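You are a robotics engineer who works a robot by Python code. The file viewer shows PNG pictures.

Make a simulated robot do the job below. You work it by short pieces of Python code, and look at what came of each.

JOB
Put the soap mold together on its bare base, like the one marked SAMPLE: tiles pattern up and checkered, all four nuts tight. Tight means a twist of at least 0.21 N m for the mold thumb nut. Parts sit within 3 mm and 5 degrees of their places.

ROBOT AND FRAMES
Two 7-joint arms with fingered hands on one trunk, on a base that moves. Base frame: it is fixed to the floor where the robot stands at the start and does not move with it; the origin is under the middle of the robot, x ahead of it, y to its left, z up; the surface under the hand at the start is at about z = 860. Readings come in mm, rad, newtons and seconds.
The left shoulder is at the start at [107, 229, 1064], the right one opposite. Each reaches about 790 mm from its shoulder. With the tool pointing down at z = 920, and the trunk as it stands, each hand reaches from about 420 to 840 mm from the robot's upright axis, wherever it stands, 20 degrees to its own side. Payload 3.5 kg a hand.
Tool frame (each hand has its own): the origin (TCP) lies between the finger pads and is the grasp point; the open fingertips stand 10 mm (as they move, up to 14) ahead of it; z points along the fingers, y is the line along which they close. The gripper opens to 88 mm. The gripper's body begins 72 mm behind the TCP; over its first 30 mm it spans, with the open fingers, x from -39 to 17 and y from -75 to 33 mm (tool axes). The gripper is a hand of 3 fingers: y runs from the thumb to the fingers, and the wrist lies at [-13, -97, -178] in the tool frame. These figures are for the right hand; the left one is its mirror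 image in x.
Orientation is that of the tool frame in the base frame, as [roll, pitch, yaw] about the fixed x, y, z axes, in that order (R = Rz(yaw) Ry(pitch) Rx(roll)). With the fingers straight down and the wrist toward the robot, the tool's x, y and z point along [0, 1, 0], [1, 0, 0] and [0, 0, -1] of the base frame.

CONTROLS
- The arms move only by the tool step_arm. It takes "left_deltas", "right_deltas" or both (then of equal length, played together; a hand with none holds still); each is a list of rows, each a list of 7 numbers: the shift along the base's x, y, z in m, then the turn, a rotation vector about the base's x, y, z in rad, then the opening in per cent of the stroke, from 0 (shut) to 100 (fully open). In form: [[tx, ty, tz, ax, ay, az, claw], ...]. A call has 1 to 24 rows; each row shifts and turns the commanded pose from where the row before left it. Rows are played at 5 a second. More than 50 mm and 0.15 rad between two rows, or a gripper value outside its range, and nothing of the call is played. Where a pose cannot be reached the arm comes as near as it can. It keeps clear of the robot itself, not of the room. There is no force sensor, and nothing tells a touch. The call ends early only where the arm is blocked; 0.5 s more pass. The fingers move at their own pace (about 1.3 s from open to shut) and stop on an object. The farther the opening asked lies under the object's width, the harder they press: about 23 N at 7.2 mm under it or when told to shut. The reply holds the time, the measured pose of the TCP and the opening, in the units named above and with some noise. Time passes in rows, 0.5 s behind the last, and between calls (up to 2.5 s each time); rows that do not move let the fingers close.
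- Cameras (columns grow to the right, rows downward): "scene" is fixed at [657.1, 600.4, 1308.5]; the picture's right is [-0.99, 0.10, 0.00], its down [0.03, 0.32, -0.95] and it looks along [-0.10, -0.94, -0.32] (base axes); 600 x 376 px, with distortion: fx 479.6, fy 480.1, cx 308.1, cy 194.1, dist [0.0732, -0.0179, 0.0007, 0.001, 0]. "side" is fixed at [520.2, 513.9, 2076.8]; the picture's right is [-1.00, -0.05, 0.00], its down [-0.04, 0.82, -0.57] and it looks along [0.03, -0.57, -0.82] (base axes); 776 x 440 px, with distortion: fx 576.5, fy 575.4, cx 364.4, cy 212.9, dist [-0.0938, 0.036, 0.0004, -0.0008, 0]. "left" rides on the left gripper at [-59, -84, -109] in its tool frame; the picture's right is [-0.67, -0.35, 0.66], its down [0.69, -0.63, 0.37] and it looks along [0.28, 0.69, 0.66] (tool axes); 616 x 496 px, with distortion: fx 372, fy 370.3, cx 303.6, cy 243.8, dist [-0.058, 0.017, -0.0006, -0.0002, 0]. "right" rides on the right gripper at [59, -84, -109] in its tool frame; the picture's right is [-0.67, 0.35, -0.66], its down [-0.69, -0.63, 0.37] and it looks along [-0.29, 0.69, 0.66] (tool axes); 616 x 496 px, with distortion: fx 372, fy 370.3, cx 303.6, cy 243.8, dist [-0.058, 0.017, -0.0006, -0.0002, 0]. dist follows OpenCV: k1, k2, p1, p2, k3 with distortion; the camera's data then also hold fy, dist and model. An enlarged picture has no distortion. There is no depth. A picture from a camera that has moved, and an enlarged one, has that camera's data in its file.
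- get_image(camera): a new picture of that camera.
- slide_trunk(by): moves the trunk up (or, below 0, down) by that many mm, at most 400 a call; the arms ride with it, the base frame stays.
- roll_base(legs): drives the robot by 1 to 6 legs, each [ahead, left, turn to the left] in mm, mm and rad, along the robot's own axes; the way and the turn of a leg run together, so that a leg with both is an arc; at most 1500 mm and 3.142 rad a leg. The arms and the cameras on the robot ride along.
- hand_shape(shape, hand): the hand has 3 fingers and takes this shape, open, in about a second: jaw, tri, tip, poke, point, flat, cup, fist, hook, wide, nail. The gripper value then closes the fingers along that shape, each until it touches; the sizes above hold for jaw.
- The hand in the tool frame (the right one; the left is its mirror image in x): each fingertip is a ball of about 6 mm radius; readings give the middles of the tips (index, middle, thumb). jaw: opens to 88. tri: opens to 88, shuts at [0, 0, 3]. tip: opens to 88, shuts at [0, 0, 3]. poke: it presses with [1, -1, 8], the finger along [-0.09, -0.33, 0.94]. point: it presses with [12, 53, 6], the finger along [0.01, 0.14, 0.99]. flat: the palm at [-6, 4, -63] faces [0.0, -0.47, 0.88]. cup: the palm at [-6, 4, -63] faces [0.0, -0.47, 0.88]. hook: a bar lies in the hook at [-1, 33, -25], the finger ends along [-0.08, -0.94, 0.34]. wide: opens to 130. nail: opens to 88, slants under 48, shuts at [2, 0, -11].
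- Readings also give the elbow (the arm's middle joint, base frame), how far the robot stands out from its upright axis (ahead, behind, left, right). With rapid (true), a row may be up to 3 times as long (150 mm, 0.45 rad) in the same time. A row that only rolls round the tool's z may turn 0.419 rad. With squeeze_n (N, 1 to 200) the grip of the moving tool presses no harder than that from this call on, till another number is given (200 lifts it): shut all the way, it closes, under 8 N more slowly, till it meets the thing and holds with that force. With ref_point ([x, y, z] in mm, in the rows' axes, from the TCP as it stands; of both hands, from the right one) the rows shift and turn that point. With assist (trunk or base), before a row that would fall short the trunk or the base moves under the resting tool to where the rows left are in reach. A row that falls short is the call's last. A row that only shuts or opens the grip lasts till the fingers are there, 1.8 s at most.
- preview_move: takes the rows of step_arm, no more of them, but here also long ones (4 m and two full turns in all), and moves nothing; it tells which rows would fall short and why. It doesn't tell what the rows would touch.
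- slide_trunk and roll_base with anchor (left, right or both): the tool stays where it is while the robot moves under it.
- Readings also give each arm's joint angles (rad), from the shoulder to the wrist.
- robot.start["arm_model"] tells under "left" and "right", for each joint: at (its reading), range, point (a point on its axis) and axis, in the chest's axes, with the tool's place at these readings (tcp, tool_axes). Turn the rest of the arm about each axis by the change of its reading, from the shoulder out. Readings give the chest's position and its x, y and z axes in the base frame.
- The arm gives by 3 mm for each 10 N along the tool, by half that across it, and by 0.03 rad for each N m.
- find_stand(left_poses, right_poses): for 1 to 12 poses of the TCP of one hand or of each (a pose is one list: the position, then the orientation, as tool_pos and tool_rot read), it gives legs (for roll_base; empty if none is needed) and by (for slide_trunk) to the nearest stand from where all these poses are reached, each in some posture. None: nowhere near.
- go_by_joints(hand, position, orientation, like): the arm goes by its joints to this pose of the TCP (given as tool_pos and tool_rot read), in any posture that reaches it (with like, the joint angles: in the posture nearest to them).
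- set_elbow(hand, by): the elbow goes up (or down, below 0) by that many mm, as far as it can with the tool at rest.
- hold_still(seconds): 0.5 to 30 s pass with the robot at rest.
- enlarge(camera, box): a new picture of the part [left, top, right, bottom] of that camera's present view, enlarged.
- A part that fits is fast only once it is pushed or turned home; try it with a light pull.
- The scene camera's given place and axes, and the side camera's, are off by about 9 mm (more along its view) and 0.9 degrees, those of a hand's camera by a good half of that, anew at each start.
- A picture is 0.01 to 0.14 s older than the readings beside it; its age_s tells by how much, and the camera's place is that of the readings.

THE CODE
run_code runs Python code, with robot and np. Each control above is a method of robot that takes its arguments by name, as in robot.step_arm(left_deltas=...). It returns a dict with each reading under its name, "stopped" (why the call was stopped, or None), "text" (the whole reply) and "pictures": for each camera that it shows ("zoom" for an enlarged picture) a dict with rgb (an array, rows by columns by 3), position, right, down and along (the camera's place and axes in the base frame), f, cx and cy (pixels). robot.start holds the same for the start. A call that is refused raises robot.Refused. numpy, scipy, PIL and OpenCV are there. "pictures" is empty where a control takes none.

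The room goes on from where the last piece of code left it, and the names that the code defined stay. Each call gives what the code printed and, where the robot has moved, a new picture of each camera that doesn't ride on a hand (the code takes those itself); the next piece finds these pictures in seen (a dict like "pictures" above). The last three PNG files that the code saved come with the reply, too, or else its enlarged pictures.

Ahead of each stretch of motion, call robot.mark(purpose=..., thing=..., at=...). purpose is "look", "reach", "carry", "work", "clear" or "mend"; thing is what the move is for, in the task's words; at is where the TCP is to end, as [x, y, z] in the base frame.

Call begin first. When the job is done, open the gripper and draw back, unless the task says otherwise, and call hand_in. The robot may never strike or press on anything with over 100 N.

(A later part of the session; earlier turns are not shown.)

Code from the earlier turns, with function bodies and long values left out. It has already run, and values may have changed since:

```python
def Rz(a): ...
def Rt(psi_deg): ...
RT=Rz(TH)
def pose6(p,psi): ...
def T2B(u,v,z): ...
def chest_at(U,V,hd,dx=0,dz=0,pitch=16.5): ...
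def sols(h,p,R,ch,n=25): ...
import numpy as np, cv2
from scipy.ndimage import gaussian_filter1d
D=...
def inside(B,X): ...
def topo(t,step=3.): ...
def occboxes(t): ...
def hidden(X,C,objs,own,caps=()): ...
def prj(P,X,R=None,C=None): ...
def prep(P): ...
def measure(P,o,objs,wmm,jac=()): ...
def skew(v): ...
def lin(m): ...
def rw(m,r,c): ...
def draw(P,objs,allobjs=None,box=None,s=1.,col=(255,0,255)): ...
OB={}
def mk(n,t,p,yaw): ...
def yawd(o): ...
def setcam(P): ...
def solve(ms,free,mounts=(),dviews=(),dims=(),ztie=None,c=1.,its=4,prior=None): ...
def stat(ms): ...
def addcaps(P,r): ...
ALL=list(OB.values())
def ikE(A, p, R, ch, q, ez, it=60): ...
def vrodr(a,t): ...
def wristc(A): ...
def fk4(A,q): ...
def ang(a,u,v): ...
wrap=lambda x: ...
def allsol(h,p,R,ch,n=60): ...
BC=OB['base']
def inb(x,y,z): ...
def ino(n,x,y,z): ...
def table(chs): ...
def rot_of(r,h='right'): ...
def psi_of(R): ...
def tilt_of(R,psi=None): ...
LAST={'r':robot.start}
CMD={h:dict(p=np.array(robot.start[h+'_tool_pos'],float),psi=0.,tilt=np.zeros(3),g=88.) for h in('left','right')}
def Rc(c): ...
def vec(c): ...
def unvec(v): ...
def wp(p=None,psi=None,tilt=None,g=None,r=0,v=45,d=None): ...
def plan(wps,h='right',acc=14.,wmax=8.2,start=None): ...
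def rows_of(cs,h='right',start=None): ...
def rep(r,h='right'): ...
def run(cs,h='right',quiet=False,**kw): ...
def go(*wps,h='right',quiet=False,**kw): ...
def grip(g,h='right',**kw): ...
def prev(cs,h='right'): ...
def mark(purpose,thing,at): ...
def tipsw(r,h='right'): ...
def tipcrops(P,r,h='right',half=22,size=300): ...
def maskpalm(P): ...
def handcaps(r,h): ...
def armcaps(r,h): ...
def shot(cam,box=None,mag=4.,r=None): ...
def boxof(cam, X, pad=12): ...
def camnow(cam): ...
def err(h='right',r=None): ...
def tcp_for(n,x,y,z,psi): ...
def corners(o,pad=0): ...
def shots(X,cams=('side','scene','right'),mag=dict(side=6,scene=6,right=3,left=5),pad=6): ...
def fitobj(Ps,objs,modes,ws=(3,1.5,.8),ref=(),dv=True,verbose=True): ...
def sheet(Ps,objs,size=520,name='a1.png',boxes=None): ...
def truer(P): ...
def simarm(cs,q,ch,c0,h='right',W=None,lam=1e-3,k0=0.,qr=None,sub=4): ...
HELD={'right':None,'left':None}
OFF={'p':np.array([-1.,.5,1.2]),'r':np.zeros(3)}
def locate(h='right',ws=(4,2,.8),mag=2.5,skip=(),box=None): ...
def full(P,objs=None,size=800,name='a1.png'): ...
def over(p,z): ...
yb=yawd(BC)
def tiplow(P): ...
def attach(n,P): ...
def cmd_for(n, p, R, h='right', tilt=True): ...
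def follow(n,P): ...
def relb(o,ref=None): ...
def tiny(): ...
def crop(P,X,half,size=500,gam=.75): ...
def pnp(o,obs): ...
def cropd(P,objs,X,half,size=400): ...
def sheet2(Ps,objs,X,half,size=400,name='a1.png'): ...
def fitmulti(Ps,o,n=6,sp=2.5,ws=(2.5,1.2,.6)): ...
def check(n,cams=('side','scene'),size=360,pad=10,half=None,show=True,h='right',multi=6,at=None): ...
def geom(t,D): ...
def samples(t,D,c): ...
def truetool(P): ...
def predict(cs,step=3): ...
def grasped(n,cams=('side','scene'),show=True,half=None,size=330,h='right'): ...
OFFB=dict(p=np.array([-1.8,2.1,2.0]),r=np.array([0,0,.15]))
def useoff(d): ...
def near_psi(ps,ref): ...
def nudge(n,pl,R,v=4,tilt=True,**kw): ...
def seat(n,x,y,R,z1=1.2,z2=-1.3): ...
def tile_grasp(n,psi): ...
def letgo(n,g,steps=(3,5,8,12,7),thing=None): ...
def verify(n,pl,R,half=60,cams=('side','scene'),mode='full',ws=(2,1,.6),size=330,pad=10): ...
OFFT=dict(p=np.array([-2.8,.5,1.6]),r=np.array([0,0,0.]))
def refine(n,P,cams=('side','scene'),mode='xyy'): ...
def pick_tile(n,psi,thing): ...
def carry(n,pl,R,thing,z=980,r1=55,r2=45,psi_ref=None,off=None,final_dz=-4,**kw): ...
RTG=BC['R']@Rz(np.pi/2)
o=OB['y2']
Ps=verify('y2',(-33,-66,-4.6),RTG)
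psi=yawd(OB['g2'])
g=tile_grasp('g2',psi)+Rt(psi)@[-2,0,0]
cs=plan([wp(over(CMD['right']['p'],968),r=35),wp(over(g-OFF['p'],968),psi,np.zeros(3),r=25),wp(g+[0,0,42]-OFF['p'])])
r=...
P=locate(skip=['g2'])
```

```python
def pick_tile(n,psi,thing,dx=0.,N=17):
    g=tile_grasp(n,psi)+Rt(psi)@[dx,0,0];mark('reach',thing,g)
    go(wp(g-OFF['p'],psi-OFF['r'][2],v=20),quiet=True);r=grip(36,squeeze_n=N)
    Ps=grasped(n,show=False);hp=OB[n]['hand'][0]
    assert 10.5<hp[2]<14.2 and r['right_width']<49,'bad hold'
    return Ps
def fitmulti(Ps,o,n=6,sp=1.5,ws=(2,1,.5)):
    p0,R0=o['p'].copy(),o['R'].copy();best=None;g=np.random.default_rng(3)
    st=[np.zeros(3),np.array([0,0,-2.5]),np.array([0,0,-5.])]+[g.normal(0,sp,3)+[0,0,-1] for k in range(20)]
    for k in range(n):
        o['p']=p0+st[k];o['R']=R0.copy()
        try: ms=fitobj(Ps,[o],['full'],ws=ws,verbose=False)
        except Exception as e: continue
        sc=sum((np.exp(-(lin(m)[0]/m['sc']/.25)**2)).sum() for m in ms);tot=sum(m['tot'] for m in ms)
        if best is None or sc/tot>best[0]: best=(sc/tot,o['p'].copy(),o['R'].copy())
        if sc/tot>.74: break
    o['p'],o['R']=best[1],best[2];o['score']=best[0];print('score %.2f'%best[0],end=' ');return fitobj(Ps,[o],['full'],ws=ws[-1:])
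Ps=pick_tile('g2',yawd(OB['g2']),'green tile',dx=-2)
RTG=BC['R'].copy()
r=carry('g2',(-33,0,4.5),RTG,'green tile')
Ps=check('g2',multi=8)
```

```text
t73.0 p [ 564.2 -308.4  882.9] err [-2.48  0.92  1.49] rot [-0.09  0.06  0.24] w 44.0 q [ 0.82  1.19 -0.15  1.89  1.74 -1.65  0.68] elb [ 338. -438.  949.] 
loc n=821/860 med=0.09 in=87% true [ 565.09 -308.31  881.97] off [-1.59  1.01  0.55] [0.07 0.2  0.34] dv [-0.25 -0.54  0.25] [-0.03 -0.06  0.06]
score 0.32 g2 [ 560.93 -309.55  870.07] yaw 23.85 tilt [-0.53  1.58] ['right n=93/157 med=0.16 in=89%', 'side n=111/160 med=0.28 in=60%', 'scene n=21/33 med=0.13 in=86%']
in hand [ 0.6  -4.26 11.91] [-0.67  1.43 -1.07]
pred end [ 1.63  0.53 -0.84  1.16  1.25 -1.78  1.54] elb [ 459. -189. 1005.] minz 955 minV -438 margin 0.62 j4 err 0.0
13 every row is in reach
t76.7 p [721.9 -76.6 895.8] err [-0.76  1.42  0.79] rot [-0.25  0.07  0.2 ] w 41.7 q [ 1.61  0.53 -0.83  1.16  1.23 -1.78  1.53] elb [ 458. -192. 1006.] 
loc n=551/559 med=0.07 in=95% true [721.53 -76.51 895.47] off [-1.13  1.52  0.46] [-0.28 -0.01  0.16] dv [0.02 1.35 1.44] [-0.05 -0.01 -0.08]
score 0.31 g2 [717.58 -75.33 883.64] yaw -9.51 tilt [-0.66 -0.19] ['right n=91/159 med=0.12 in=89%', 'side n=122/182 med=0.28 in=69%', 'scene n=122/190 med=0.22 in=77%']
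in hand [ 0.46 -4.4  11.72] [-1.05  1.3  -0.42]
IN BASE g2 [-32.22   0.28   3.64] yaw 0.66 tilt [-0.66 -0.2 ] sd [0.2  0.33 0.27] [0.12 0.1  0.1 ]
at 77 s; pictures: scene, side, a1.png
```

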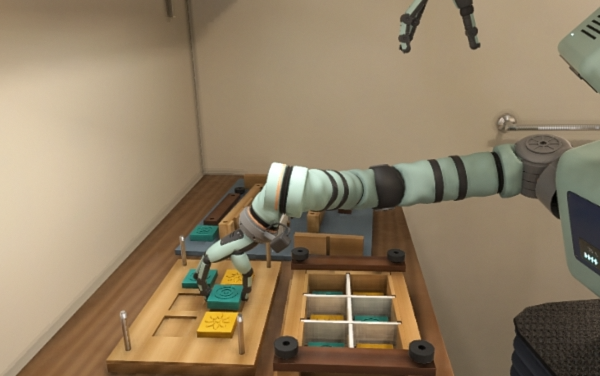

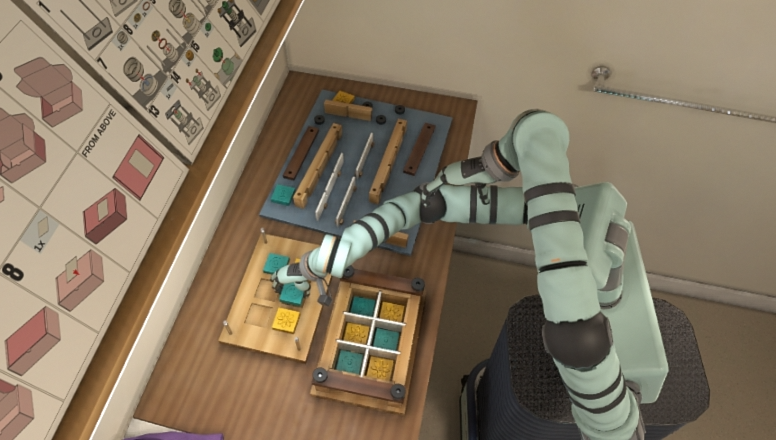

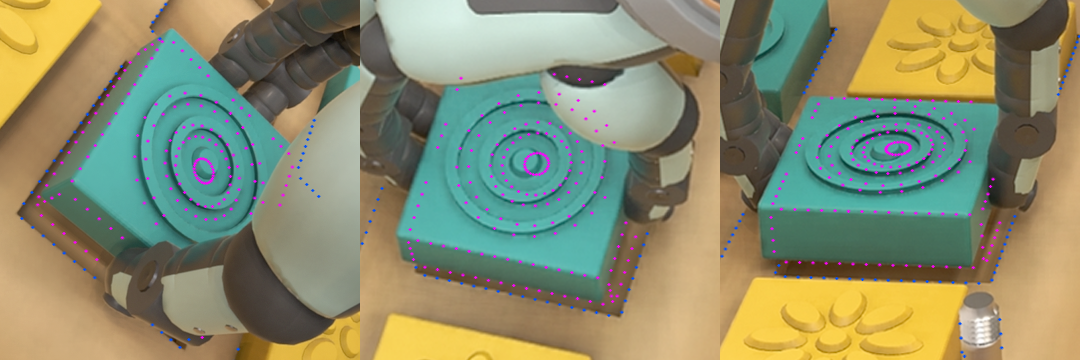

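```python
def coarse(Ps,o,rng_=(6,6,5),step=.6,top=3):
    G=np.stack(np.meshgrid(*[np.arange(-a,a+.01,step) for a in rng_],indexing='ij'),-1);sh=G.shape[:3];G=G.reshape(-1,3);S=np.zeros(len(G))
    for P in Ps:
        prep(P);c=(P['C']-o['p'])@o['R'];L,T,K=samples(o['t'],D,c);X=L@o['R'].T+o['p'];uv,z=prj(P,X);H,W=P['ok'].shape
        i=np.where((K>=0)&(z>30)&(uv[:,0]>0)&(uv[:,0]<W-1)&(uv[:,1]>0)&(uv[:,1]<H-1))[0]
        i=i[P['ok'][uv[i,1].astype(int),uv[i,0].astype(int)]>0];i=i[~hidden(X[i],P['C'],ALL,o,P.get('caps',()))]
        if len(i)<5: continue
        if len(i)>220: i=i[np.linspace(0,len(i)-1,220).astype(int)]
        tg=prj(P,X[i]+T[i]@o['R'].T)[0]-uv[i];tg/=np.linalg.norm(tg,axis=1)[:,None]+1e-9;nr=np.stack([-tg[:,1],tg[:,0]],1);sc=P['f']/z[i]
        Jn=np.stack([((prj(P,X[i]+e)[0]-uv[i])*nr).sum(1) for e in np.eye(3)],1)/sc[:,None]
        s=np.arange(-12,12.01,.1);U=(uv[i][:,None]+s[None,:,None]*(nr*sc[:,None])[:,None]).astype(np.float32)
        pr=cv2.remap(P['g'],U[...,0],U[...,1],cv2.INTER_LINEAR,borderMode=cv2.BORDER_REPLICATE)
        gr=np.linalg.norm(gaussian_filter1d(pr,2.5,axis=1,order=1),axis=-1)*10;gr=gr/(gr+15)
        gr=gr-gaussian_filter1d(gr,12,axis=1)
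        d=((G@Jn.T+12)*10).round().astype(int).clip(0,len(s)-1);S+=gr[np.arange(len(i))[None],d].sum(1)
    out=[]
    for k in range(top):
        j=S.argmax();out.append(G[j]);S[np.linalg.norm(G-G[j],axis=1)<1.6]=-1e9
    return out
def fitmulti(Ps,o,n=3,sp=None,ws=(1.5,.9,.5),rng_=(6,6,5)):
    p0,R0=o['p'].copy(),o['R'].copy();best=None
    st=coarse(Ps,o,rng_)+[np.zeros(3)]
    for d in st:
        o['p']=p0+d;o['R']=R0.copy()
        try: ms=fitobj(Ps,[o],['full'],ws=ws,verbose=False)
        except Exception as e: continue
        sc=sum((np.exp(-(lin(m)[0]/m['sc']/.25)**2)).sum() for m in ms);tot=sum(m['tot'] for m in ms)
        if best is None or sc/tot>best[0]: best=(sc/tot,o['p'].copy(),o['R'].copy())
        if sc/tot>.72: break
    o['p'],o['R']=best[1],best[2];o['score']=best[0];print('score %.2f'%best[0],end=' ');return fitobj(Ps,[o],['full'],ws=ws[-1:])
o=OB['g2'];o['R']=RTG.copy();fitmulti(Ps,o);attach('g2',Ps[0]);print(relb(o));sheet2(Ps,[o,BC],o['p']+[0,0,8],42,330)
```

```text
score 0.70 g2 [720.6  -75.75 883.91] yaw -9.43 tilt [-0.25 -1.04] ['right n=151/156 med=0.07 in=98%', 'side n=172/180 med=0.15 in=98%', 'scene n=178/188 med=0.08 in=96%']
in hand [ 0.52 -1.35 11.53] [-0.64  0.45 -0.34]
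(array([-29.18,   0.4 ,   3.91]), np.float64(0.7387728890514735), array([-0.24, -1.04]))
at 77 s; pictures: a1.png
```

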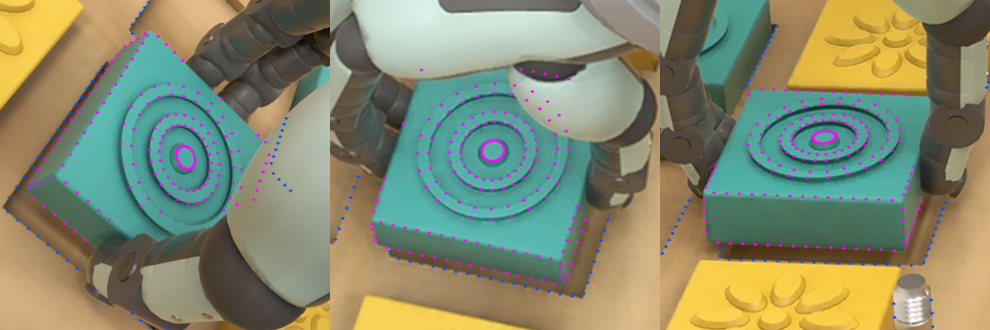

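```python
r=nudge('g2',(-33,0,1.6),RTG)
Ps=check('g2',show=False)
p,y,t=relb(OB['g2'])
if np.abs(p[:2]-[-33,0]).max()<1.2 and OB['g2']['score']>.55:
    r=seat('g2',-33,0,RTG,z2=-1.)
    r=letgo('g2',62,thing='green tile')
    Ps=verify('g2',(-33,0,-4.6),RTG)
```

```text
nudge [-3.64  0.18 -2.34] -0.74 [ 0.41  0.97 -0.01]
t77.6 p [716.8 -75.8 893.5] err [-2.22  2.04  0.83] rot [-0.06 -0.02 -0.09] w 41.7 q [ 1.61  0.52 -0.82  1.16  1.25 -1.81  1.56] elb [ 456. -188. 1002.] 
loc n=528/533 med=0.07 in=94% true [717.94 -76.11 893.46] off [-1.08  1.74  0.79] [ 0.01  0.09 -0.13] dv [ 1.04  0.96 -0.38] [-0.18  0.09 -0.06]
score 0.71 g2 [716.8  -75.17 881.94] yaw -10.48 tilt [0.26 0.15] ['right n=151/156 med=0.06 in=100%', 'side n=173/181 med=0.12 in=95%', 'scene n=175/188 med=0.08 in=94%']
in hand [ 0.54 -1.35 11.53] [-0.64  0.46 -0.36]
IN BASE g2 [-33.02   0.3    1.94] yaw -0.31 tilt [0.26 0.15] sd [0.14 0.21 0.19] [0.07 0.07 0.06]
corr [-0.05 -0.24 -0.73]
t78.5 p [717.9 -76.7 892.7] err [-1.07  1.38  2.96] rot [-0.11  0.14  0.12] w 41.7 q [ 1.61  0.52 -0.83  1.17  1.25 -1.8   1.55] elb [ 456. -194. 1001.] 
t81.5 p [716.3 -76.4 925.1] err [-2.67  1.68  0.36] rot [-0.1   0.19  0.12] w 60.5 q [ 1.66  0.53 -0.8   1.15  1.3  -1.87  1.55] elb [ 461. -185. 1019.] 
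g2 [717.14 -75.9  875.52] yaw -10.11 tilt [0.03 0.16] ['side n=191/194 med=0.11 in=97%', 'scene n=178/190 med=0.08 in=91%']
IN BASE g2 [-32.56  -0.36  -4.48] yaw 0.06 tilt [0.03 0.16]
at 81 s; pictures: scene, side, a1.png
```

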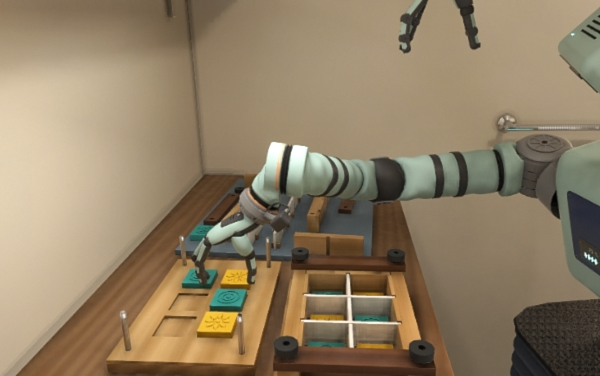

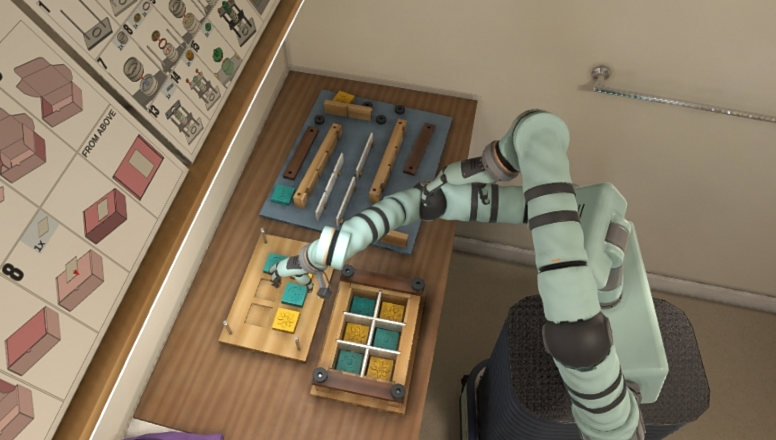

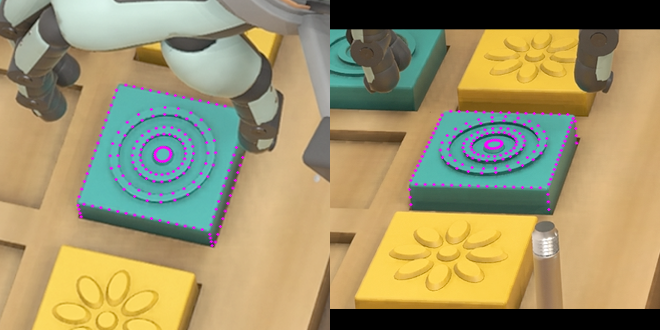

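```python
psi=yawd(OB['y1']);g=tile_grasp('y1',psi);print(g,psi)
leg=[115,-11,.04]
tgt=over(g,975)+[-8,12,0]
pre=Rz(-leg[2])@(tgt-[leg[0],leg[1]+leg[0]*leg[2]/2,0])
mark('reach','yellow tile',g)
cs=plan([wp(over(CMD['right']['p'],975),r=35),wp(pre,psi-np.degrees(leg[2]),np.zeros(3))]);E=predict(cs);print(pre,RT.T@pre)
assert prev(cs)
r=run(cs)
before=dict(r)
r=robot.roll_base(legs=[leg]);LAST['r']=r;print(r['text'])
tiny()
```

```text
[ 657.5  -719.08  882.85] -25.153222507360496
pred end [ 0.7   1.58  0.11  0.91  1.76 -1.59  0.44] elb [ 283. -484. 1052.] minz 1023 minV -490 margin 0.78 j6 err 0.0
[ 506.15 -719.19  975.  ] [ 627.66 -616.01  975.  ]
19 every row is in reach
t86.3 p [ 505.3 -718.4  975.7] err [-0.85  0.79  0.7 ] rot [-0.04  0.06  0.18] w 60.5 q [ 0.69  1.64  0.04  0.92  1.83 -1.53  0.43] elb [ 281. -488. 1059.] 
t: 88.2
left_tool_pos: [513.9, -72.2, 1275.5]
left_tool_rot: [-3.14, -0.001, 1.612]
left_width: 87.7
left_shape: jaw
left_fingertips: [[-4.6, 48.4, 2.4], [9.7, 49.9, 2.6], [0.9, -50.1, 0.3]]
left_joint angles: [2.964, 0.562, -1.496, 1.143, -1.92, 2.197, -2.693]
left_elbow: [347.7, 187.4, 1331.8]
right_tool_pos: [646.0, -706.6, 977.9]
right_tool_rot: [3.14, 0.002, 1.134]
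right_width: 60.5
right_shape: jaw
right_fingertips: [[4.9, 36.5, 3.5], [-10.1, 37.3, 3.0], [-0.5, -37.6, 1.4]]
right_joint angles: [0.696, 1.637, 0.035, 0.918, 1.831, -1.538, 0.428]
right_elbow: [322.3, -530.4, 1061.0]
trunk travel left (down, up): [-124.0, 331.0]
robot x, y, heading: [117.9, -9.7, 0.04]
stands out: [557.0, 254.0, 284.0, 761.0]
chest position: [173.3, -9.6, 1036.9]
chest axes: [[0.9573, 0.0387, -0.2864], [-0.0397, 0.9992, 0.0025], [0.2862, 0.009, 0.9581]]
at 88 s; pictures: scene, side
```

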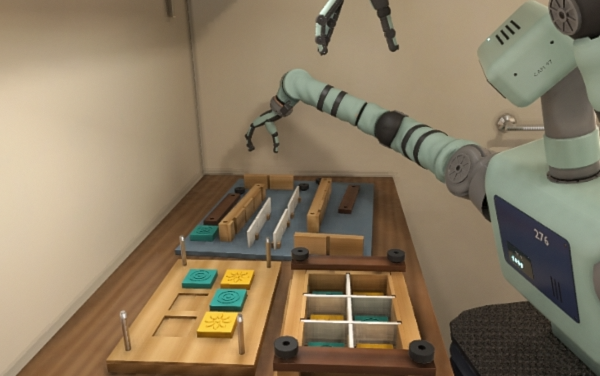

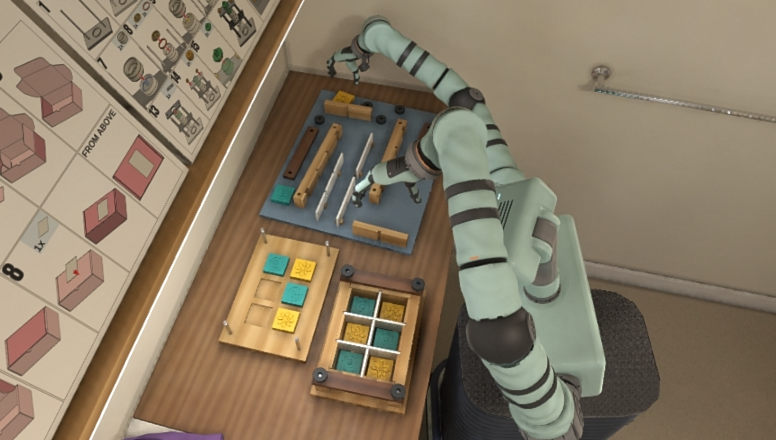

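```python
def rebase(r,dpsi):
    for h in CMD:
        CMD[h]['p']=np.array(r[h+'_tool_pos'])-[-2,1,1.5];CMD[h]['psi']+=dpsi;CMD[h]['tilt']=Rz(np.radians(dpsi))@CMD[h]['tilt']
rebase(r,np.degrees(.04))
P=locate(ws=(6,4,2,.8),skip=['y1','endR']);Ps=[P]+shots(np.vstack([corners(OB['y1'],8),corners(OB['endR'],5)]),('side','scene'))
fitobj(Ps,[OB['y1'],OB['endR']],['xyy']*2,ws=(2,1,.6));full(P,size=600)
```

```text
loc n=220/221 med=0.14 in=87% true [ 647.61 -707.79  975.86] off [-0.39 -0.19 -0.54] [ 0.13 -0.08  0.34] dv [ 0.18 -0.84 -0.39] [ 0.12 -0.12 -0.02]
y1 [ 655.24 -719.05  870.25] yaw -25.12 tilt [0. 0.] ['right n=202/202 med=0.05 in=94%', 'side n=149/154 med=0.09 in=93%']
endR [ 636.34 -665.86  870.25] yaw -100.81 tilt [0. 0.] ['right n=158/166 med=0.15 in=93%', 'side n=204/206 med=0.24 in=74%', 'scene n=189/191 med=0.20 in=81%']
at 88 s; pictures: a1.png
```

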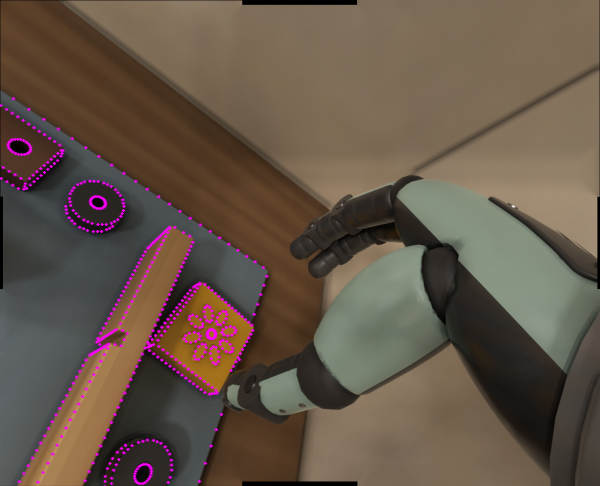

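```python
def pick_tile(n,psi,thing,dx=0.,N=17,dz=.5):
    g=tile_grasp(n,psi)+Rt(psi)@[dx,0,0]+[0,0,dz];mark('reach',thing,g)
    c=g-OFF['p'];ws=[wp(c,psi-OFF['r'][2],v=20)]
    if CMD['right']['p'][2]-c[2]>60: ws=[wp(c+[0,0,45],psi-OFF['r'][2],r=15)]+ws
    go(*ws,quiet=True);r=grip(36,squeeze_n=N)
    Ps=grasped(n,show=False);hp=OB[n]['hand'][0]
    assert 10.5<hp[2]<14.4 and r['right_width']<49 and OB[n]['score']>.5,'bad hold'
    return Ps
Ps=pick_tile('y1',yawd(OB['y1']),'yellow tile')
OFFB['p']=OFF['p']+[0,.5,0];OFFB['r']=OFF['r'].copy()
RTG=BC['R'].copy()
r=carry('y1',(33,0,16),RTG,'yellow tile',final_dz=-17)
Ps=check('y1')
```

```text
t90.6 p [ 657.7 -716.3  882.8] err [-0.17  2.5  -1.08] rot [-0.17  0.04  0.48] w 44.0 q [ 0.57  1.5   0.05  0.91  1.72 -1.32  0.33] elb [ 413. -465. 1015.] 
loc n=285/285 med=0.09 in=86% true [ 657.15 -717.64  883.05] off [-0.72  1.16 -0.84] [-0.03  0.    0.56] dv [ 0.5  -0.61 -0.7 ] [ 0.1  -0.05  0.04]
score 0.80 y1 [ 656.86 -719.97  870.29] yaw -24.34 tilt [0.19 0.29] ['right n=122/122 med=0.04 in=98%', 'side n=120/121 med=0.11 in=94%']
in hand [-2.23  0.72 12.76] [0.22 0.3  0.56]
pred end [ 1.58  0.68 -0.86  1.49  1.46 -2.07  1.87] elb [ 582. -207. 1004.] minz 1004 minV -466 margin 0.66 j6 err 0.0
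20 every row is in reach
t95.6 p [781.9 -86.7 908.8] err [-0.2  -0.3  -0.79] rot [-0.13 -0.11 -0.05] w 41.9 q [ 1.58  0.69 -0.86  1.5   1.46 -2.06  1.87] elb [ 580. -209. 1005.] 
loc n=597/614 med=0.08 in=93% true [782.46 -85.59 909.29] off [ 0.36  0.81 -0.29] [-0.04  0.01 -0.01] dv [ 0.06  0.54 -0.08] [-0.03  0.09  0.01]
score 0.76 y1 [782.03 -88.24 896.66] yaw -11.23 tilt [-1.27  0.1 ] ['right n=134/136 med=0.04 in=97%', 'side n=141/155 med=0.09 in=97%', 'scene n=148/169 med=0.08 in=95%']
in hand [-2.63  0.03 12.65] [-1.05  0.4   0.07]
IN BASE y1 [33.49 -1.05 16.66] yaw -1.06 tilt [-1.27  0.12] sd [0.16 0.21 0.14] [0.07 0.07 0.06]
at 96 s; pictures: scene, side, a1.png
```

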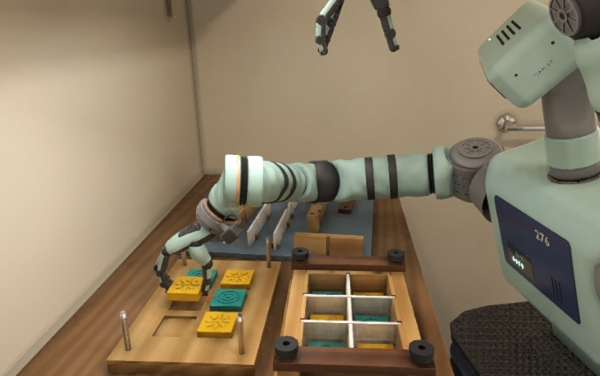

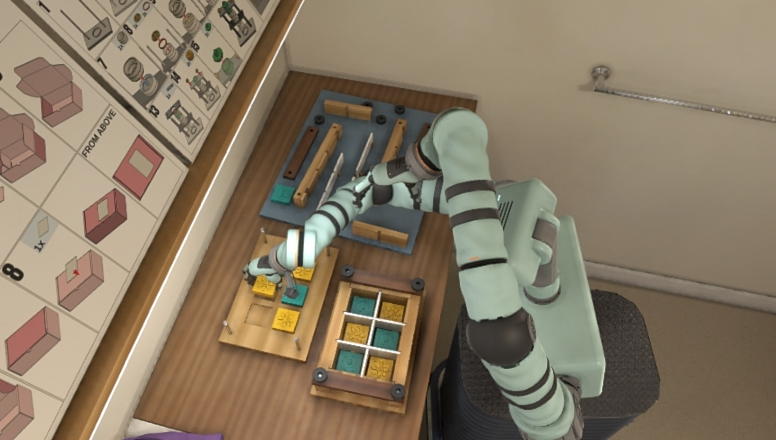

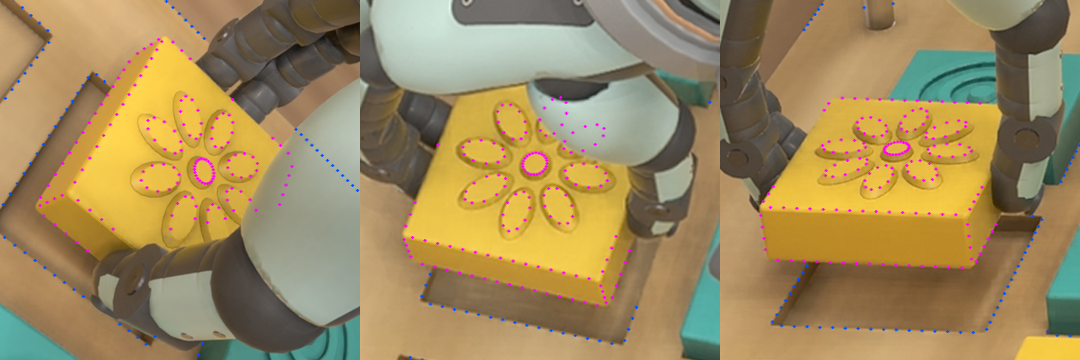

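```python
def letgo(n,g,steps=(3,5,8,12,7),thing=None,shift=(0,0,0)):
    z0=CMD['right']['p'];mark('clear',thing or n,z0+OFF['p']+[0,0,sum(steps)])
    r=grip(g,quiet=True);HELD['right']=None;z0=z0+np.array(shift)
    return run([dict(CMD['right'],p=z0+[0,0,s]) for s in np.cumsum(steps)])
r=nudge('y1',(33,0,2),RTG,v=10)
Ps=check('y1',show=False)
p,y,t=relb(OB['y1'])
if np.abs(p[:2]-[33,0]).max()<1.3 and OB['y1']['score']>.55:
    r=seat('y1',33,0,RTG,z2=-1.8)
    r=letgo('y1',53,steps=(2,3,4,6,10,10),thing='yellow tile',shift=Rt(yb)@[0,.7,0])
    Ps=verify('y1',(33,0,-4.6),RTG,half=90,pad=45,size=420)
```

```text
nudge [ -0.42   0.85 -14.6 ] 1.05 [ 1.24 -0.33  0.  ]
t96.4 p [781.7 -85.  893.8] err [ 0.02  0.55 -1.19] rot [-0.1  -0.25  0.26] w 41.9 q [ 1.54  0.7  -0.85  1.53  1.41 -2.    1.84] elb [ 578. -218.  993.] 
loc n=513/518 med=0.08 in=96% true [781.12 -84.35 894.49] off [-0.56  1.19 -0.49] [-0.04 -0.16  0.19] dv [-0.04  0.74  1.15] [-0.04 -0.09 -0.08]
score 0.69 y1 [780.94 -86.85 881.8 ] yaw -9.90 tilt [-0.15 -0.07] ['right n=134/136 med=0.10 in=98%', 'side n=152/161 med=0.14 in=91%', 'scene n=152/169 med=0.08 in=93%']
in hand [-2.73  0.14 12.65] [-1.23  0.5   0.13]
IN BASE y1 [32.18  0.12  1.8 ] yaw 0.26 tilt [-0.15 -0.07] sd [0.15 0.22 0.14] [0.08 0.08 0.06]
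corr [ 0.81 -0.31 -0.59]
t97.1 p [782.2 -85.9 892.2] err [-0.29 -0.05  0.8 ] rot [-0.26 -0.29  0.46] w 41.9 q [ 1.53  0.7  -0.85  1.53  1.4  -2.    1.84] elb [ 581. -217.  991.] 
t100.0 p [782.5 -85.7 925.3] err [-0.68  0.28 -1.1 ] rot [-0.26 -0.29  0.46] w 52.8 q [ 1.6   0.71 -0.83  1.51  1.48 -2.06  1.85] elb [ 581. -212. 1012.] 
y1 [781.47 -87.08 875.39] yaw -9.85 tilt [-0.13  0.18] ['side n=158/159 med=0.05 in=99%', 'scene n=149/173 med=0.05 in=93%']
IN BASE y1 [32.74 -0.01 -4.61] yaw 0.31 tilt [-0.13  0.18]
at 100 s; pictures: scene, side, a1.png
```

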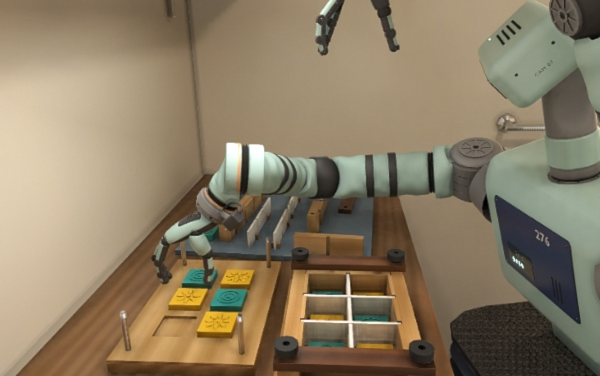

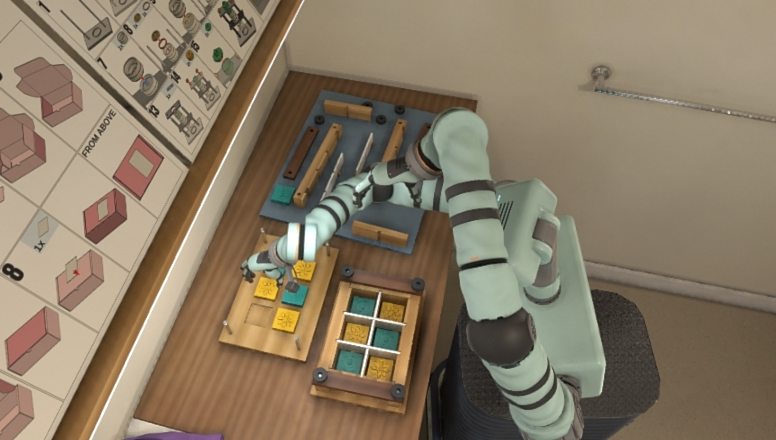

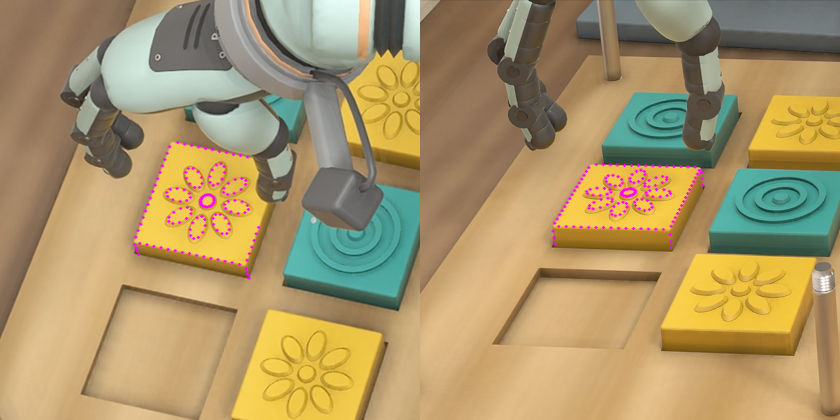

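```python
OFFT=dict(p=np.array([-.6,.3,-.6]),r=np.array([0,0,.3]));OFFB=dict(p=np.array([-.2,.8,-.4]),r=np.array([-.05,-.1,.2]))
useoff(OFFT)
psi=yawd(OB['g1'])+90;g=tile_grasp('g1',psi)
mark('reach','green tile',g)
cs=plan([wp(over(CMD['right']['p'],968),r=35),wp(over(g-OFF['p'],968),psi,np.zeros(3),g=62,r=25),wp(g+[0,0,30]-OFF['p'])]);predict(cs)
assert prev(cs)
r=run(cs)
P=locate(skip=['g1']);refine('g1',P);full(P,size=500)
```

```text
pred end [ 1.48  0.93 -0.26  0.62  2.27 -2.29 -0.51] elb [ 565. -293. 1020.] minz 998 minV -318 margin 0.50 j6 err 0.0
15 every row is in reach
t104.1 p [ 784.1 -361.3  912.6] err [ 0.42 -0.   -0.85] rot [ 0.09 -0.31  0.05] w 61.4 q [ 1.46  0.94 -0.27  0.65  2.28 -2.27 -0.51] elb [ 564. -298. 1022.] 
loc n=1204/1300 med=0.14 in=85% true [ 781.92 -361.22  912.82] off [-1.76  0.08 -0.63] [ 0.11 -0.3   0.15] dv [ 0.95 -1.16  0.79] [ 0.05  0.15 -0.02]
g1 [ 783.72 -363.22  870.25] yaw -11.51 tilt [0. 0.] ['right n=187/189 med=0.08 in=97%', 'side n=136/144 med=0.13 in=96%', 'scene n=141/154 med=0.18 in=87%']
at 104 s; pictures: scene, side, a1.png
```

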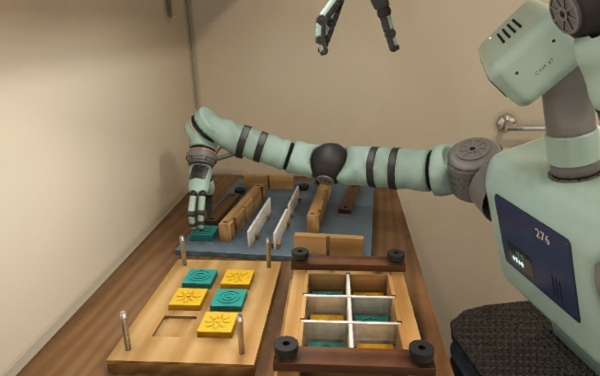

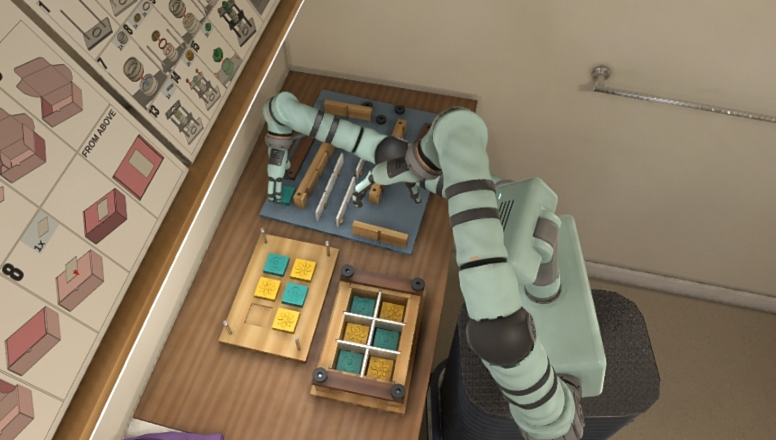

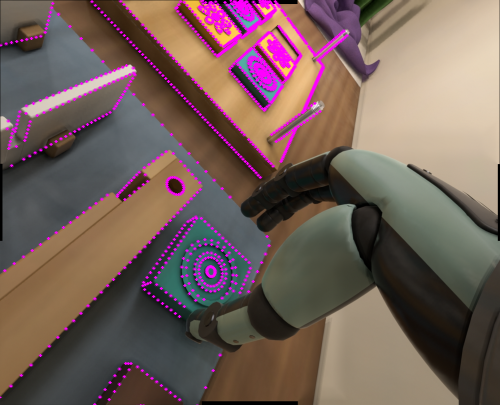

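```python
Ps=pick_tile('g1',yawd(OB['g1'])+90,'green tile')
RTG=BC['R']@Rz(-np.pi/2)
r=carry('g1',(33,66,12),RTG,'green tile',final_dz=-13)
Ps=check('g1')
```

```text
t106.4 p [ 783.4 -361.   882.7] err [-1.5   0.13 -1.28] rot [ 0.11 -0.2   0.12] w 42.7 q [ 1.41  0.92 -0.26  0.65  2.23 -2.2  -0.58] elb [ 560. -298. 1004.] 
loc n=905/977 med=0.13 in=88% true [ 783.61 -360.58  883.49] off [-1.29  0.55 -0.48] [ 0.14 -0.29  0.21] dv [-0.47 -0.25  1.14] [-0.05  0.11 -0.02]
score 0.71 g1 [ 784.27 -360.47  870.75] yaw -12.25 tilt [-0.15  0.41] ['right n=153/154 med=0.06 in=99%', 'side n=90/95 med=0.09 in=94%', 'scene n=90/94 med=0.16 in=87%']
in hand [-0.57  0.2  12.75] [  0.26   0.8  -90.78]
pred end [ 1.68  0.52 -0.95  1.3   1.4  -1.98  1.83] elb [ 582. -149. 1018.] minz 1010 minV -307 margin 0.52 j6 err 0.0
17 every row is in reach
t110.9 p [791.3 -20.5 905.3] err [-2.12  1.7   0.16] rot [-0.08 -0.25  0.26] w 42.2 q [ 1.68  0.53 -0.94  1.31  1.4  -1.98  1.83] elb [ 581. -152. 1017.] 
loc n=433/450 med=0.09 in=94% true [792.4  -21.33 905.44] off [-1.02  0.88  0.3 ] [-0.08 -0.16  0.24] dv [-0.36  1.97  1.01] [-0.07  0.14 -0.04]
score 0.67 g1 [792.19 -22.11 892.69] yaw -99.20 tilt [-0.45 -0.07] ['right n=150/155 med=0.06 in=100%', 'side n=160/171 med=0.14 in=93%', 'scene n=165/188 med=0.10 in=96%']
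in hand [-0.65 -0.17 12.76] [ -0.17   1.16 -89.86]
IN BASE g1 [31.82 65.84 12.69] yaw -89.04 tilt [-0.08  0.44] sd [0.13 0.22 0.19] [0.08 0.07 0.06]
at 111 s; pictures: scene, side, a1.png
```

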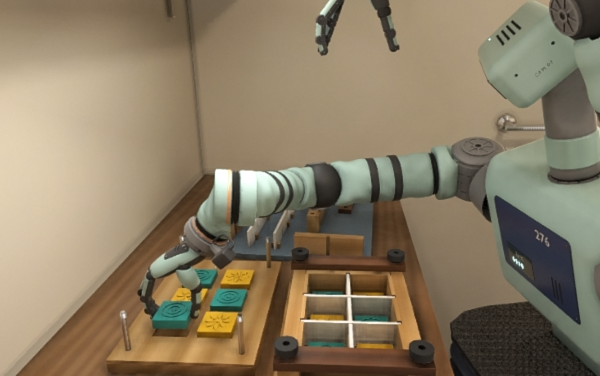

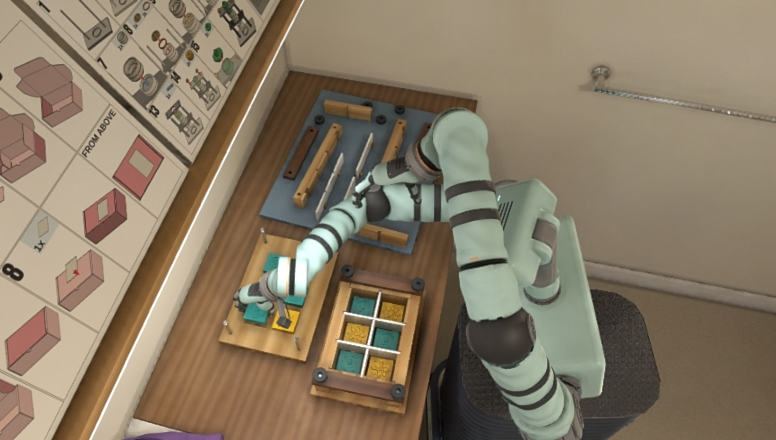

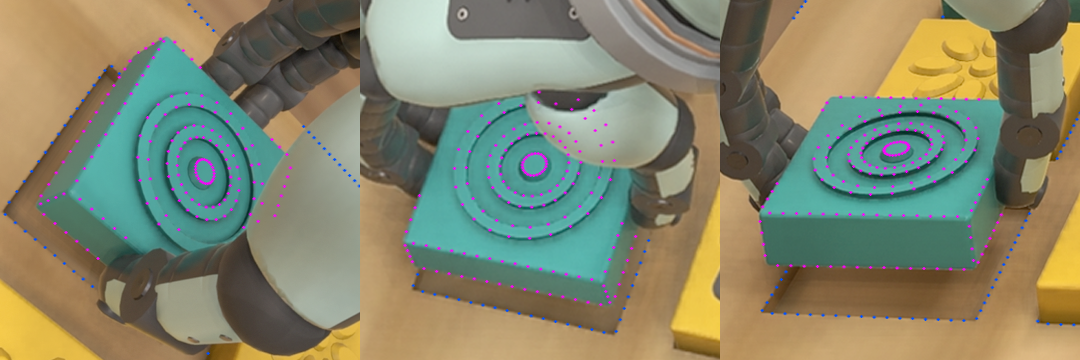

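```python
r=nudge('g1',(33,66,2),RTG,v=10)
Ps=check('g1',show=False)
p,y,t=relb(OB['g1'])
if np.abs(p[:2]-[33,66]).max()<1.3 and OB['g1']['score']>.55:
    r=seat('g1',33,66,RTG,z2=-1.8)
    r=letgo('g1',53,steps=(2,3,4,6,10,10),thing='green tile',shift=Rt(yb)@[0,.6,0])
    Ps=verify('g1',(33,66,-4.6),RTG,half=90,pad=45,size=420)
```

```text
nudge [  1.1   -0.05 -10.69] -0.96 [-0.02 -0.44 -0.  ]
t111.7 p [794.1 -21.6 894.3] err [-0.43  0.65 -0.15] rot [-0.06 -0.03  0.3 ] w 42.2 q [ 1.67  0.52 -0.95  1.31  1.37 -1.97  1.85] elb [ 582. -151. 1011.] 
loc n=419/436 med=0.09 in=94% true [793.85 -21.57 894.26] off [-0.68  0.69 -0.19] [-0.04 -0.1   0.38] dv [0.23 0.71 0.98] [-0.04  0.06 -0.09]
score 0.71 g1 [793.71 -22.03 881.51] yaw -100.90 tilt [-0.03 -0.11] ['right n=151/155 med=0.06 in=100%', 'side n=152/168 med=0.09 in=97%', 'scene n=166/187 med=0.09 in=98%']
in hand [-0.35 -0.22 12.75] [ -0.26   1.02 -90.73]
IN BASE g1 [33.31 66.18  1.51] yaw -90.73 tilt [-0.11  0.03] sd [0.13 0.2  0.18] [0.07 0.07 0.06]
corr [-0.35 -0.15 -0.31]
t112.6 p [793.2 -20.8 893.3] err [-0.97  1.6   2.16] rot [-0.15  0.13  0.2 ] w 42.1 q [ 1.66  0.52 -0.95  1.31  1.37 -1.96  1.84] elb [ 580. -154. 1010.] 
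t115.5 p [793.3 -21.5 926.5] err [-1.46  1.01  0.36] rot [-0.15  0.13  0.2 ] w 53.2 q [ 1.72  0.53 -0.92  1.3   1.44 -2.02  1.84] elb [ 580. -149. 1027.] 
g1 [793.37 -21.57 875.45] yaw -100.36 tilt [-0.33  0.22] ['side n=163/170 med=0.10 in=99%', 'scene n=179/189 med=0.09 in=91%']
IN BASE g1 [32.89 66.57 -4.55] yaw -90.19 tilt [0.22 0.33]
at 115 s; pictures: scene, side, a1.png
```

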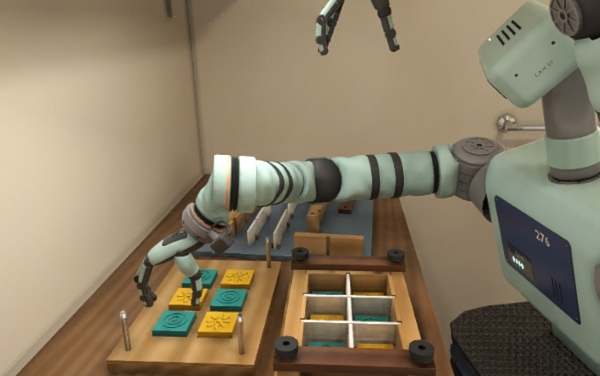

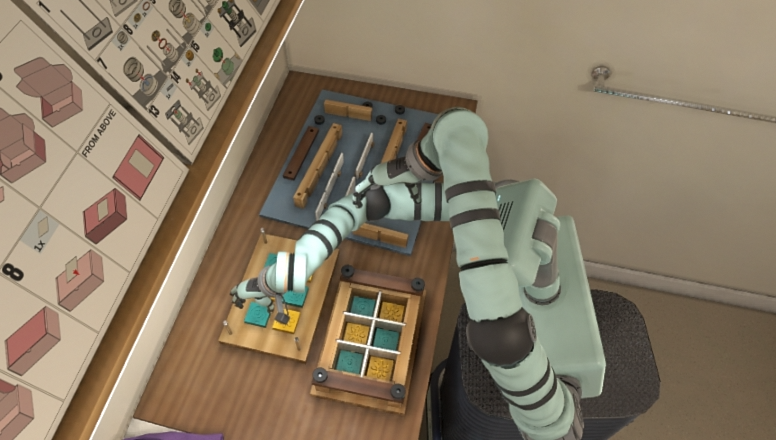

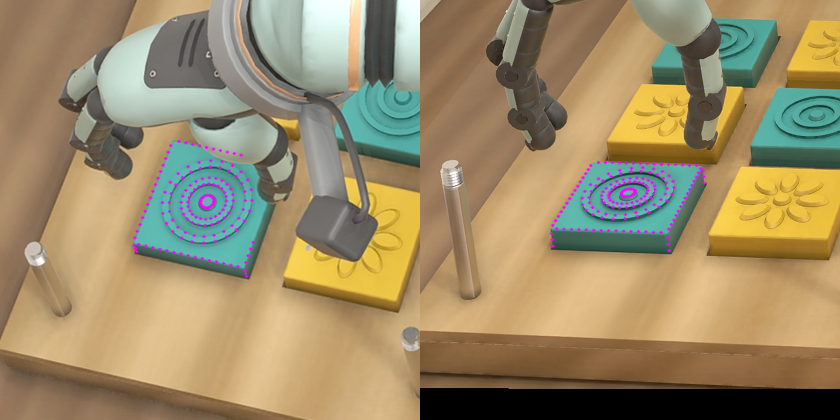

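```python
def part_grasp(n,loc,psi): return ino(n,*loc)+Rt(psi)@np.array([1.,.5,0])
def approach(n,loc,psi,gopen,thing,z=968,hover=25,r2=25,skip=(),size=500,r1=35):
    useoff(OFFT);g=part_grasp(n,loc,psi);mark('reach',thing,g)
    cs=plan([wp(over(CMD['right']['p'],z),r=r1),wp(over(g-OFF['p'],z),psi,np.zeros(3),g=gopen,r=r2),wp(g+[0,0,hover]-OFF['p'])]);predict(cs)
    assert prev(cs)
    r=run(cs);P=locate(skip=[n]+list(skip));refine(n,P);full(P,size=size);return P
def pick(n,loc,psi,gclose,N,thing,show=True,half=None,size=420):
    g=part_grasp(n,loc,psi);mark('reach',thing,g)
    go(wp(g-OFF['p'],psi-OFF['r'][2],-np.radians([OFF['r'][0],OFF['r'][1],0])+CMD['right']['tilt']*0,v=20),quiet=True);r=grip(gclose,squeeze_n=N);print(r['right_fingertips'])
    return grasped(n,show=show,half=half,size=size)
P=approach('wallF',(-3,0,31),yawd(OB['wallF']),44,'far side wall')
```

```text
pred end [ 0.77  1.65 -0.28  1.73  1.69 -1.46  1.16] elb [ 418. -459. 1061.] minz 1034 minV -458 margin 0.71 j4 err 0.0
14 every row is in reach
t118.7 p [ 698.8 -459.7  927.7] err [-1.36  0.35  0.85] rot [-0.14 -0.05  0.24] w 44.0 q [ 0.77  1.64 -0.28  1.74  1.68 -1.47  1.16] elb [ 420. -460. 1060.] 
loc n=314/315 med=0.07 in=96% true [ 698.92 -459.82  927.48] off [-1.23  0.23  0.63] [-0.07  0.08  0.28] dv [0.45 0.32 0.57] [-0.16 -0.12 -0.01]
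wallF [ 701.75 -461.45  870.25] yaw -16.68 tilt [0. 0.] ['right n=332/334 med=0.09 in=93%', 'side n=281/292 med=0.09 in=95%', 'scene n=389/390 med=0.07 in=90%']
at 119 s; pictures: scene, side, a1.png
```

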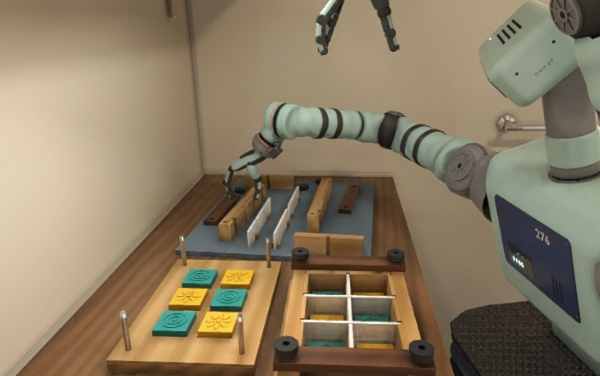

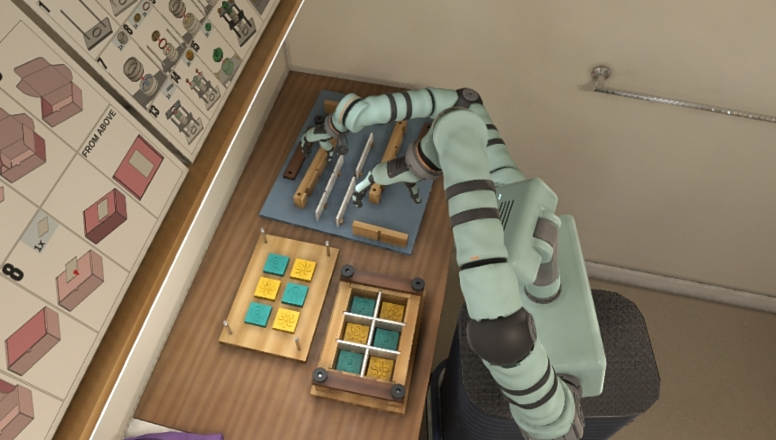

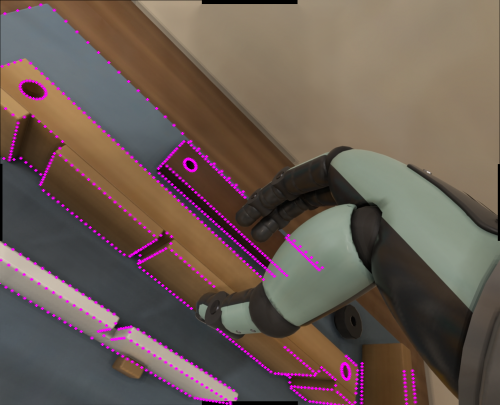

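```python
Ps=pick('wallF',(-3,0,31),yawd(OB['wallF']),10,25,'far side wall',half=150)
```

```text
t121.0 p [ 698.7 -459.3  900.1] err [-2.18  0.71 -0.52] rot [-0.12  0.13  0.07] w 20.3 q [ 0.72  1.62 -0.29  1.75  1.61 -1.41  1.18] elb [ 415. -461. 1048.] 
[[5.2, 14.9, 2.8], [-10.3, 15.0, 2.9], [-0.2, -17.1, 1.9]]
loc n=236/236 med=0.06 in=90% true [ 699.6  -459.    900.65] off [-1.28  1.01  0.03] [-0.13  0.25  0.08] dv [0.28 0.25 1.75] [-0.15 -0.08  0.02]
score 0.72 wallF [ 701.21 -461.5   870.43] yaw -16.78 tilt [-0.01  0.02] ['right n=313/331 med=0.08 in=95%', 'side n=251/254 med=0.06 in=96%', 'scene n=344/348 med=0.07 in=85%']
in hand [-1.87  2.35 30.21] [ 0.1  -0.13  0.1 ]
at 121 s; pictures: scene, side, a1.png
```

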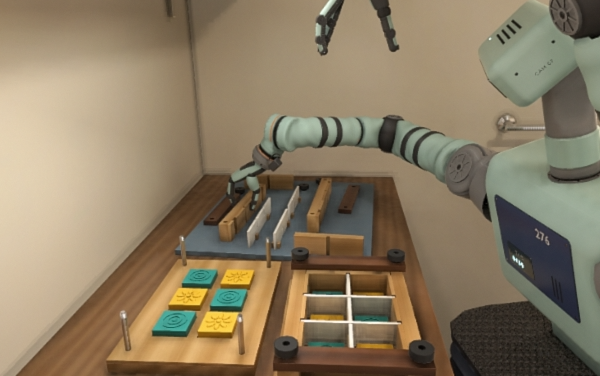

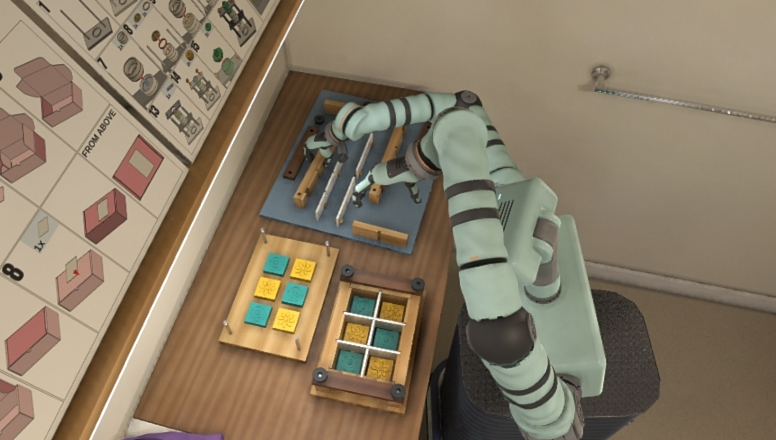

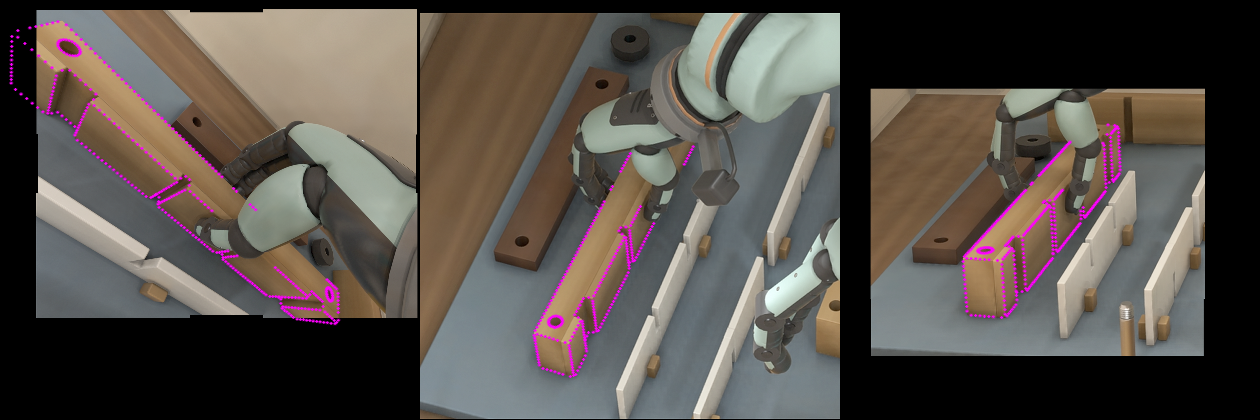

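```python
RTG=BC['R'].copy()
r=carry('wallF',(D['px'],0,72),RTG,'far side wall',z=1003,r1=45,r2=20,final_dz=-72)
def holes(n,L):
    o=OB[n];return np.array([BC['R'].T@(o['p']+o['R']@np.array(l,float)-BC['p']) for l in L])
WH=[(0,-D['py'],0),(0,D['py'],0)]
Ps=check('wallF',half=150,size=420);print(holes('wallF',WH))
```

```text
pred end [ 1.77  0.64 -0.82  1.19  1.5  -2.02  1.63] elb [ 584. -177. 1057.] minz 1053 minV -461 margin 0.74 j6 err 0.0
14 every row is in reach
t124.2 p [822.9 -92.4 982.5] err [-2.97  1.44 -0.12] rot [-0.36 -0.08  0.1 ] w 17.9 q [ 1.76  0.64 -0.83  1.2   1.5  -2.02  1.64] elb [ 582. -179. 1056.] 
loc n=541/546 med=0.10 in=99% true [824.72 -92.47 982.89] off [-1.15  1.37  0.28] [-0.34 -0.12 -0.02] dv [0.9  0.22 0.49] [0.04 0.04 0.11]
score 0.32 wallF [824.65 -92.64 952.06] yaw -10.28 tilt [0.57 1.09] ['right n=170/335 med=0.22 in=87%', 'side n=217/244 med=0.10 in=82%', 'scene n=173/382 med=0.22 in=80%']
in hand [ 0.02 -0.01 30.84] [0.95 1.03 0.2 ]
IN BASE wallF [76.22  2.14 72.06] yaw -0.12 tilt [0.58 1.09] sd [0.05 0.12 0.03] [0.08 0.07 0.09]
[[  75.94 -120.     70.83]
 [  76.49  124.28   73.28]]
at 124 s; pictures: scene, side, a1.png
```

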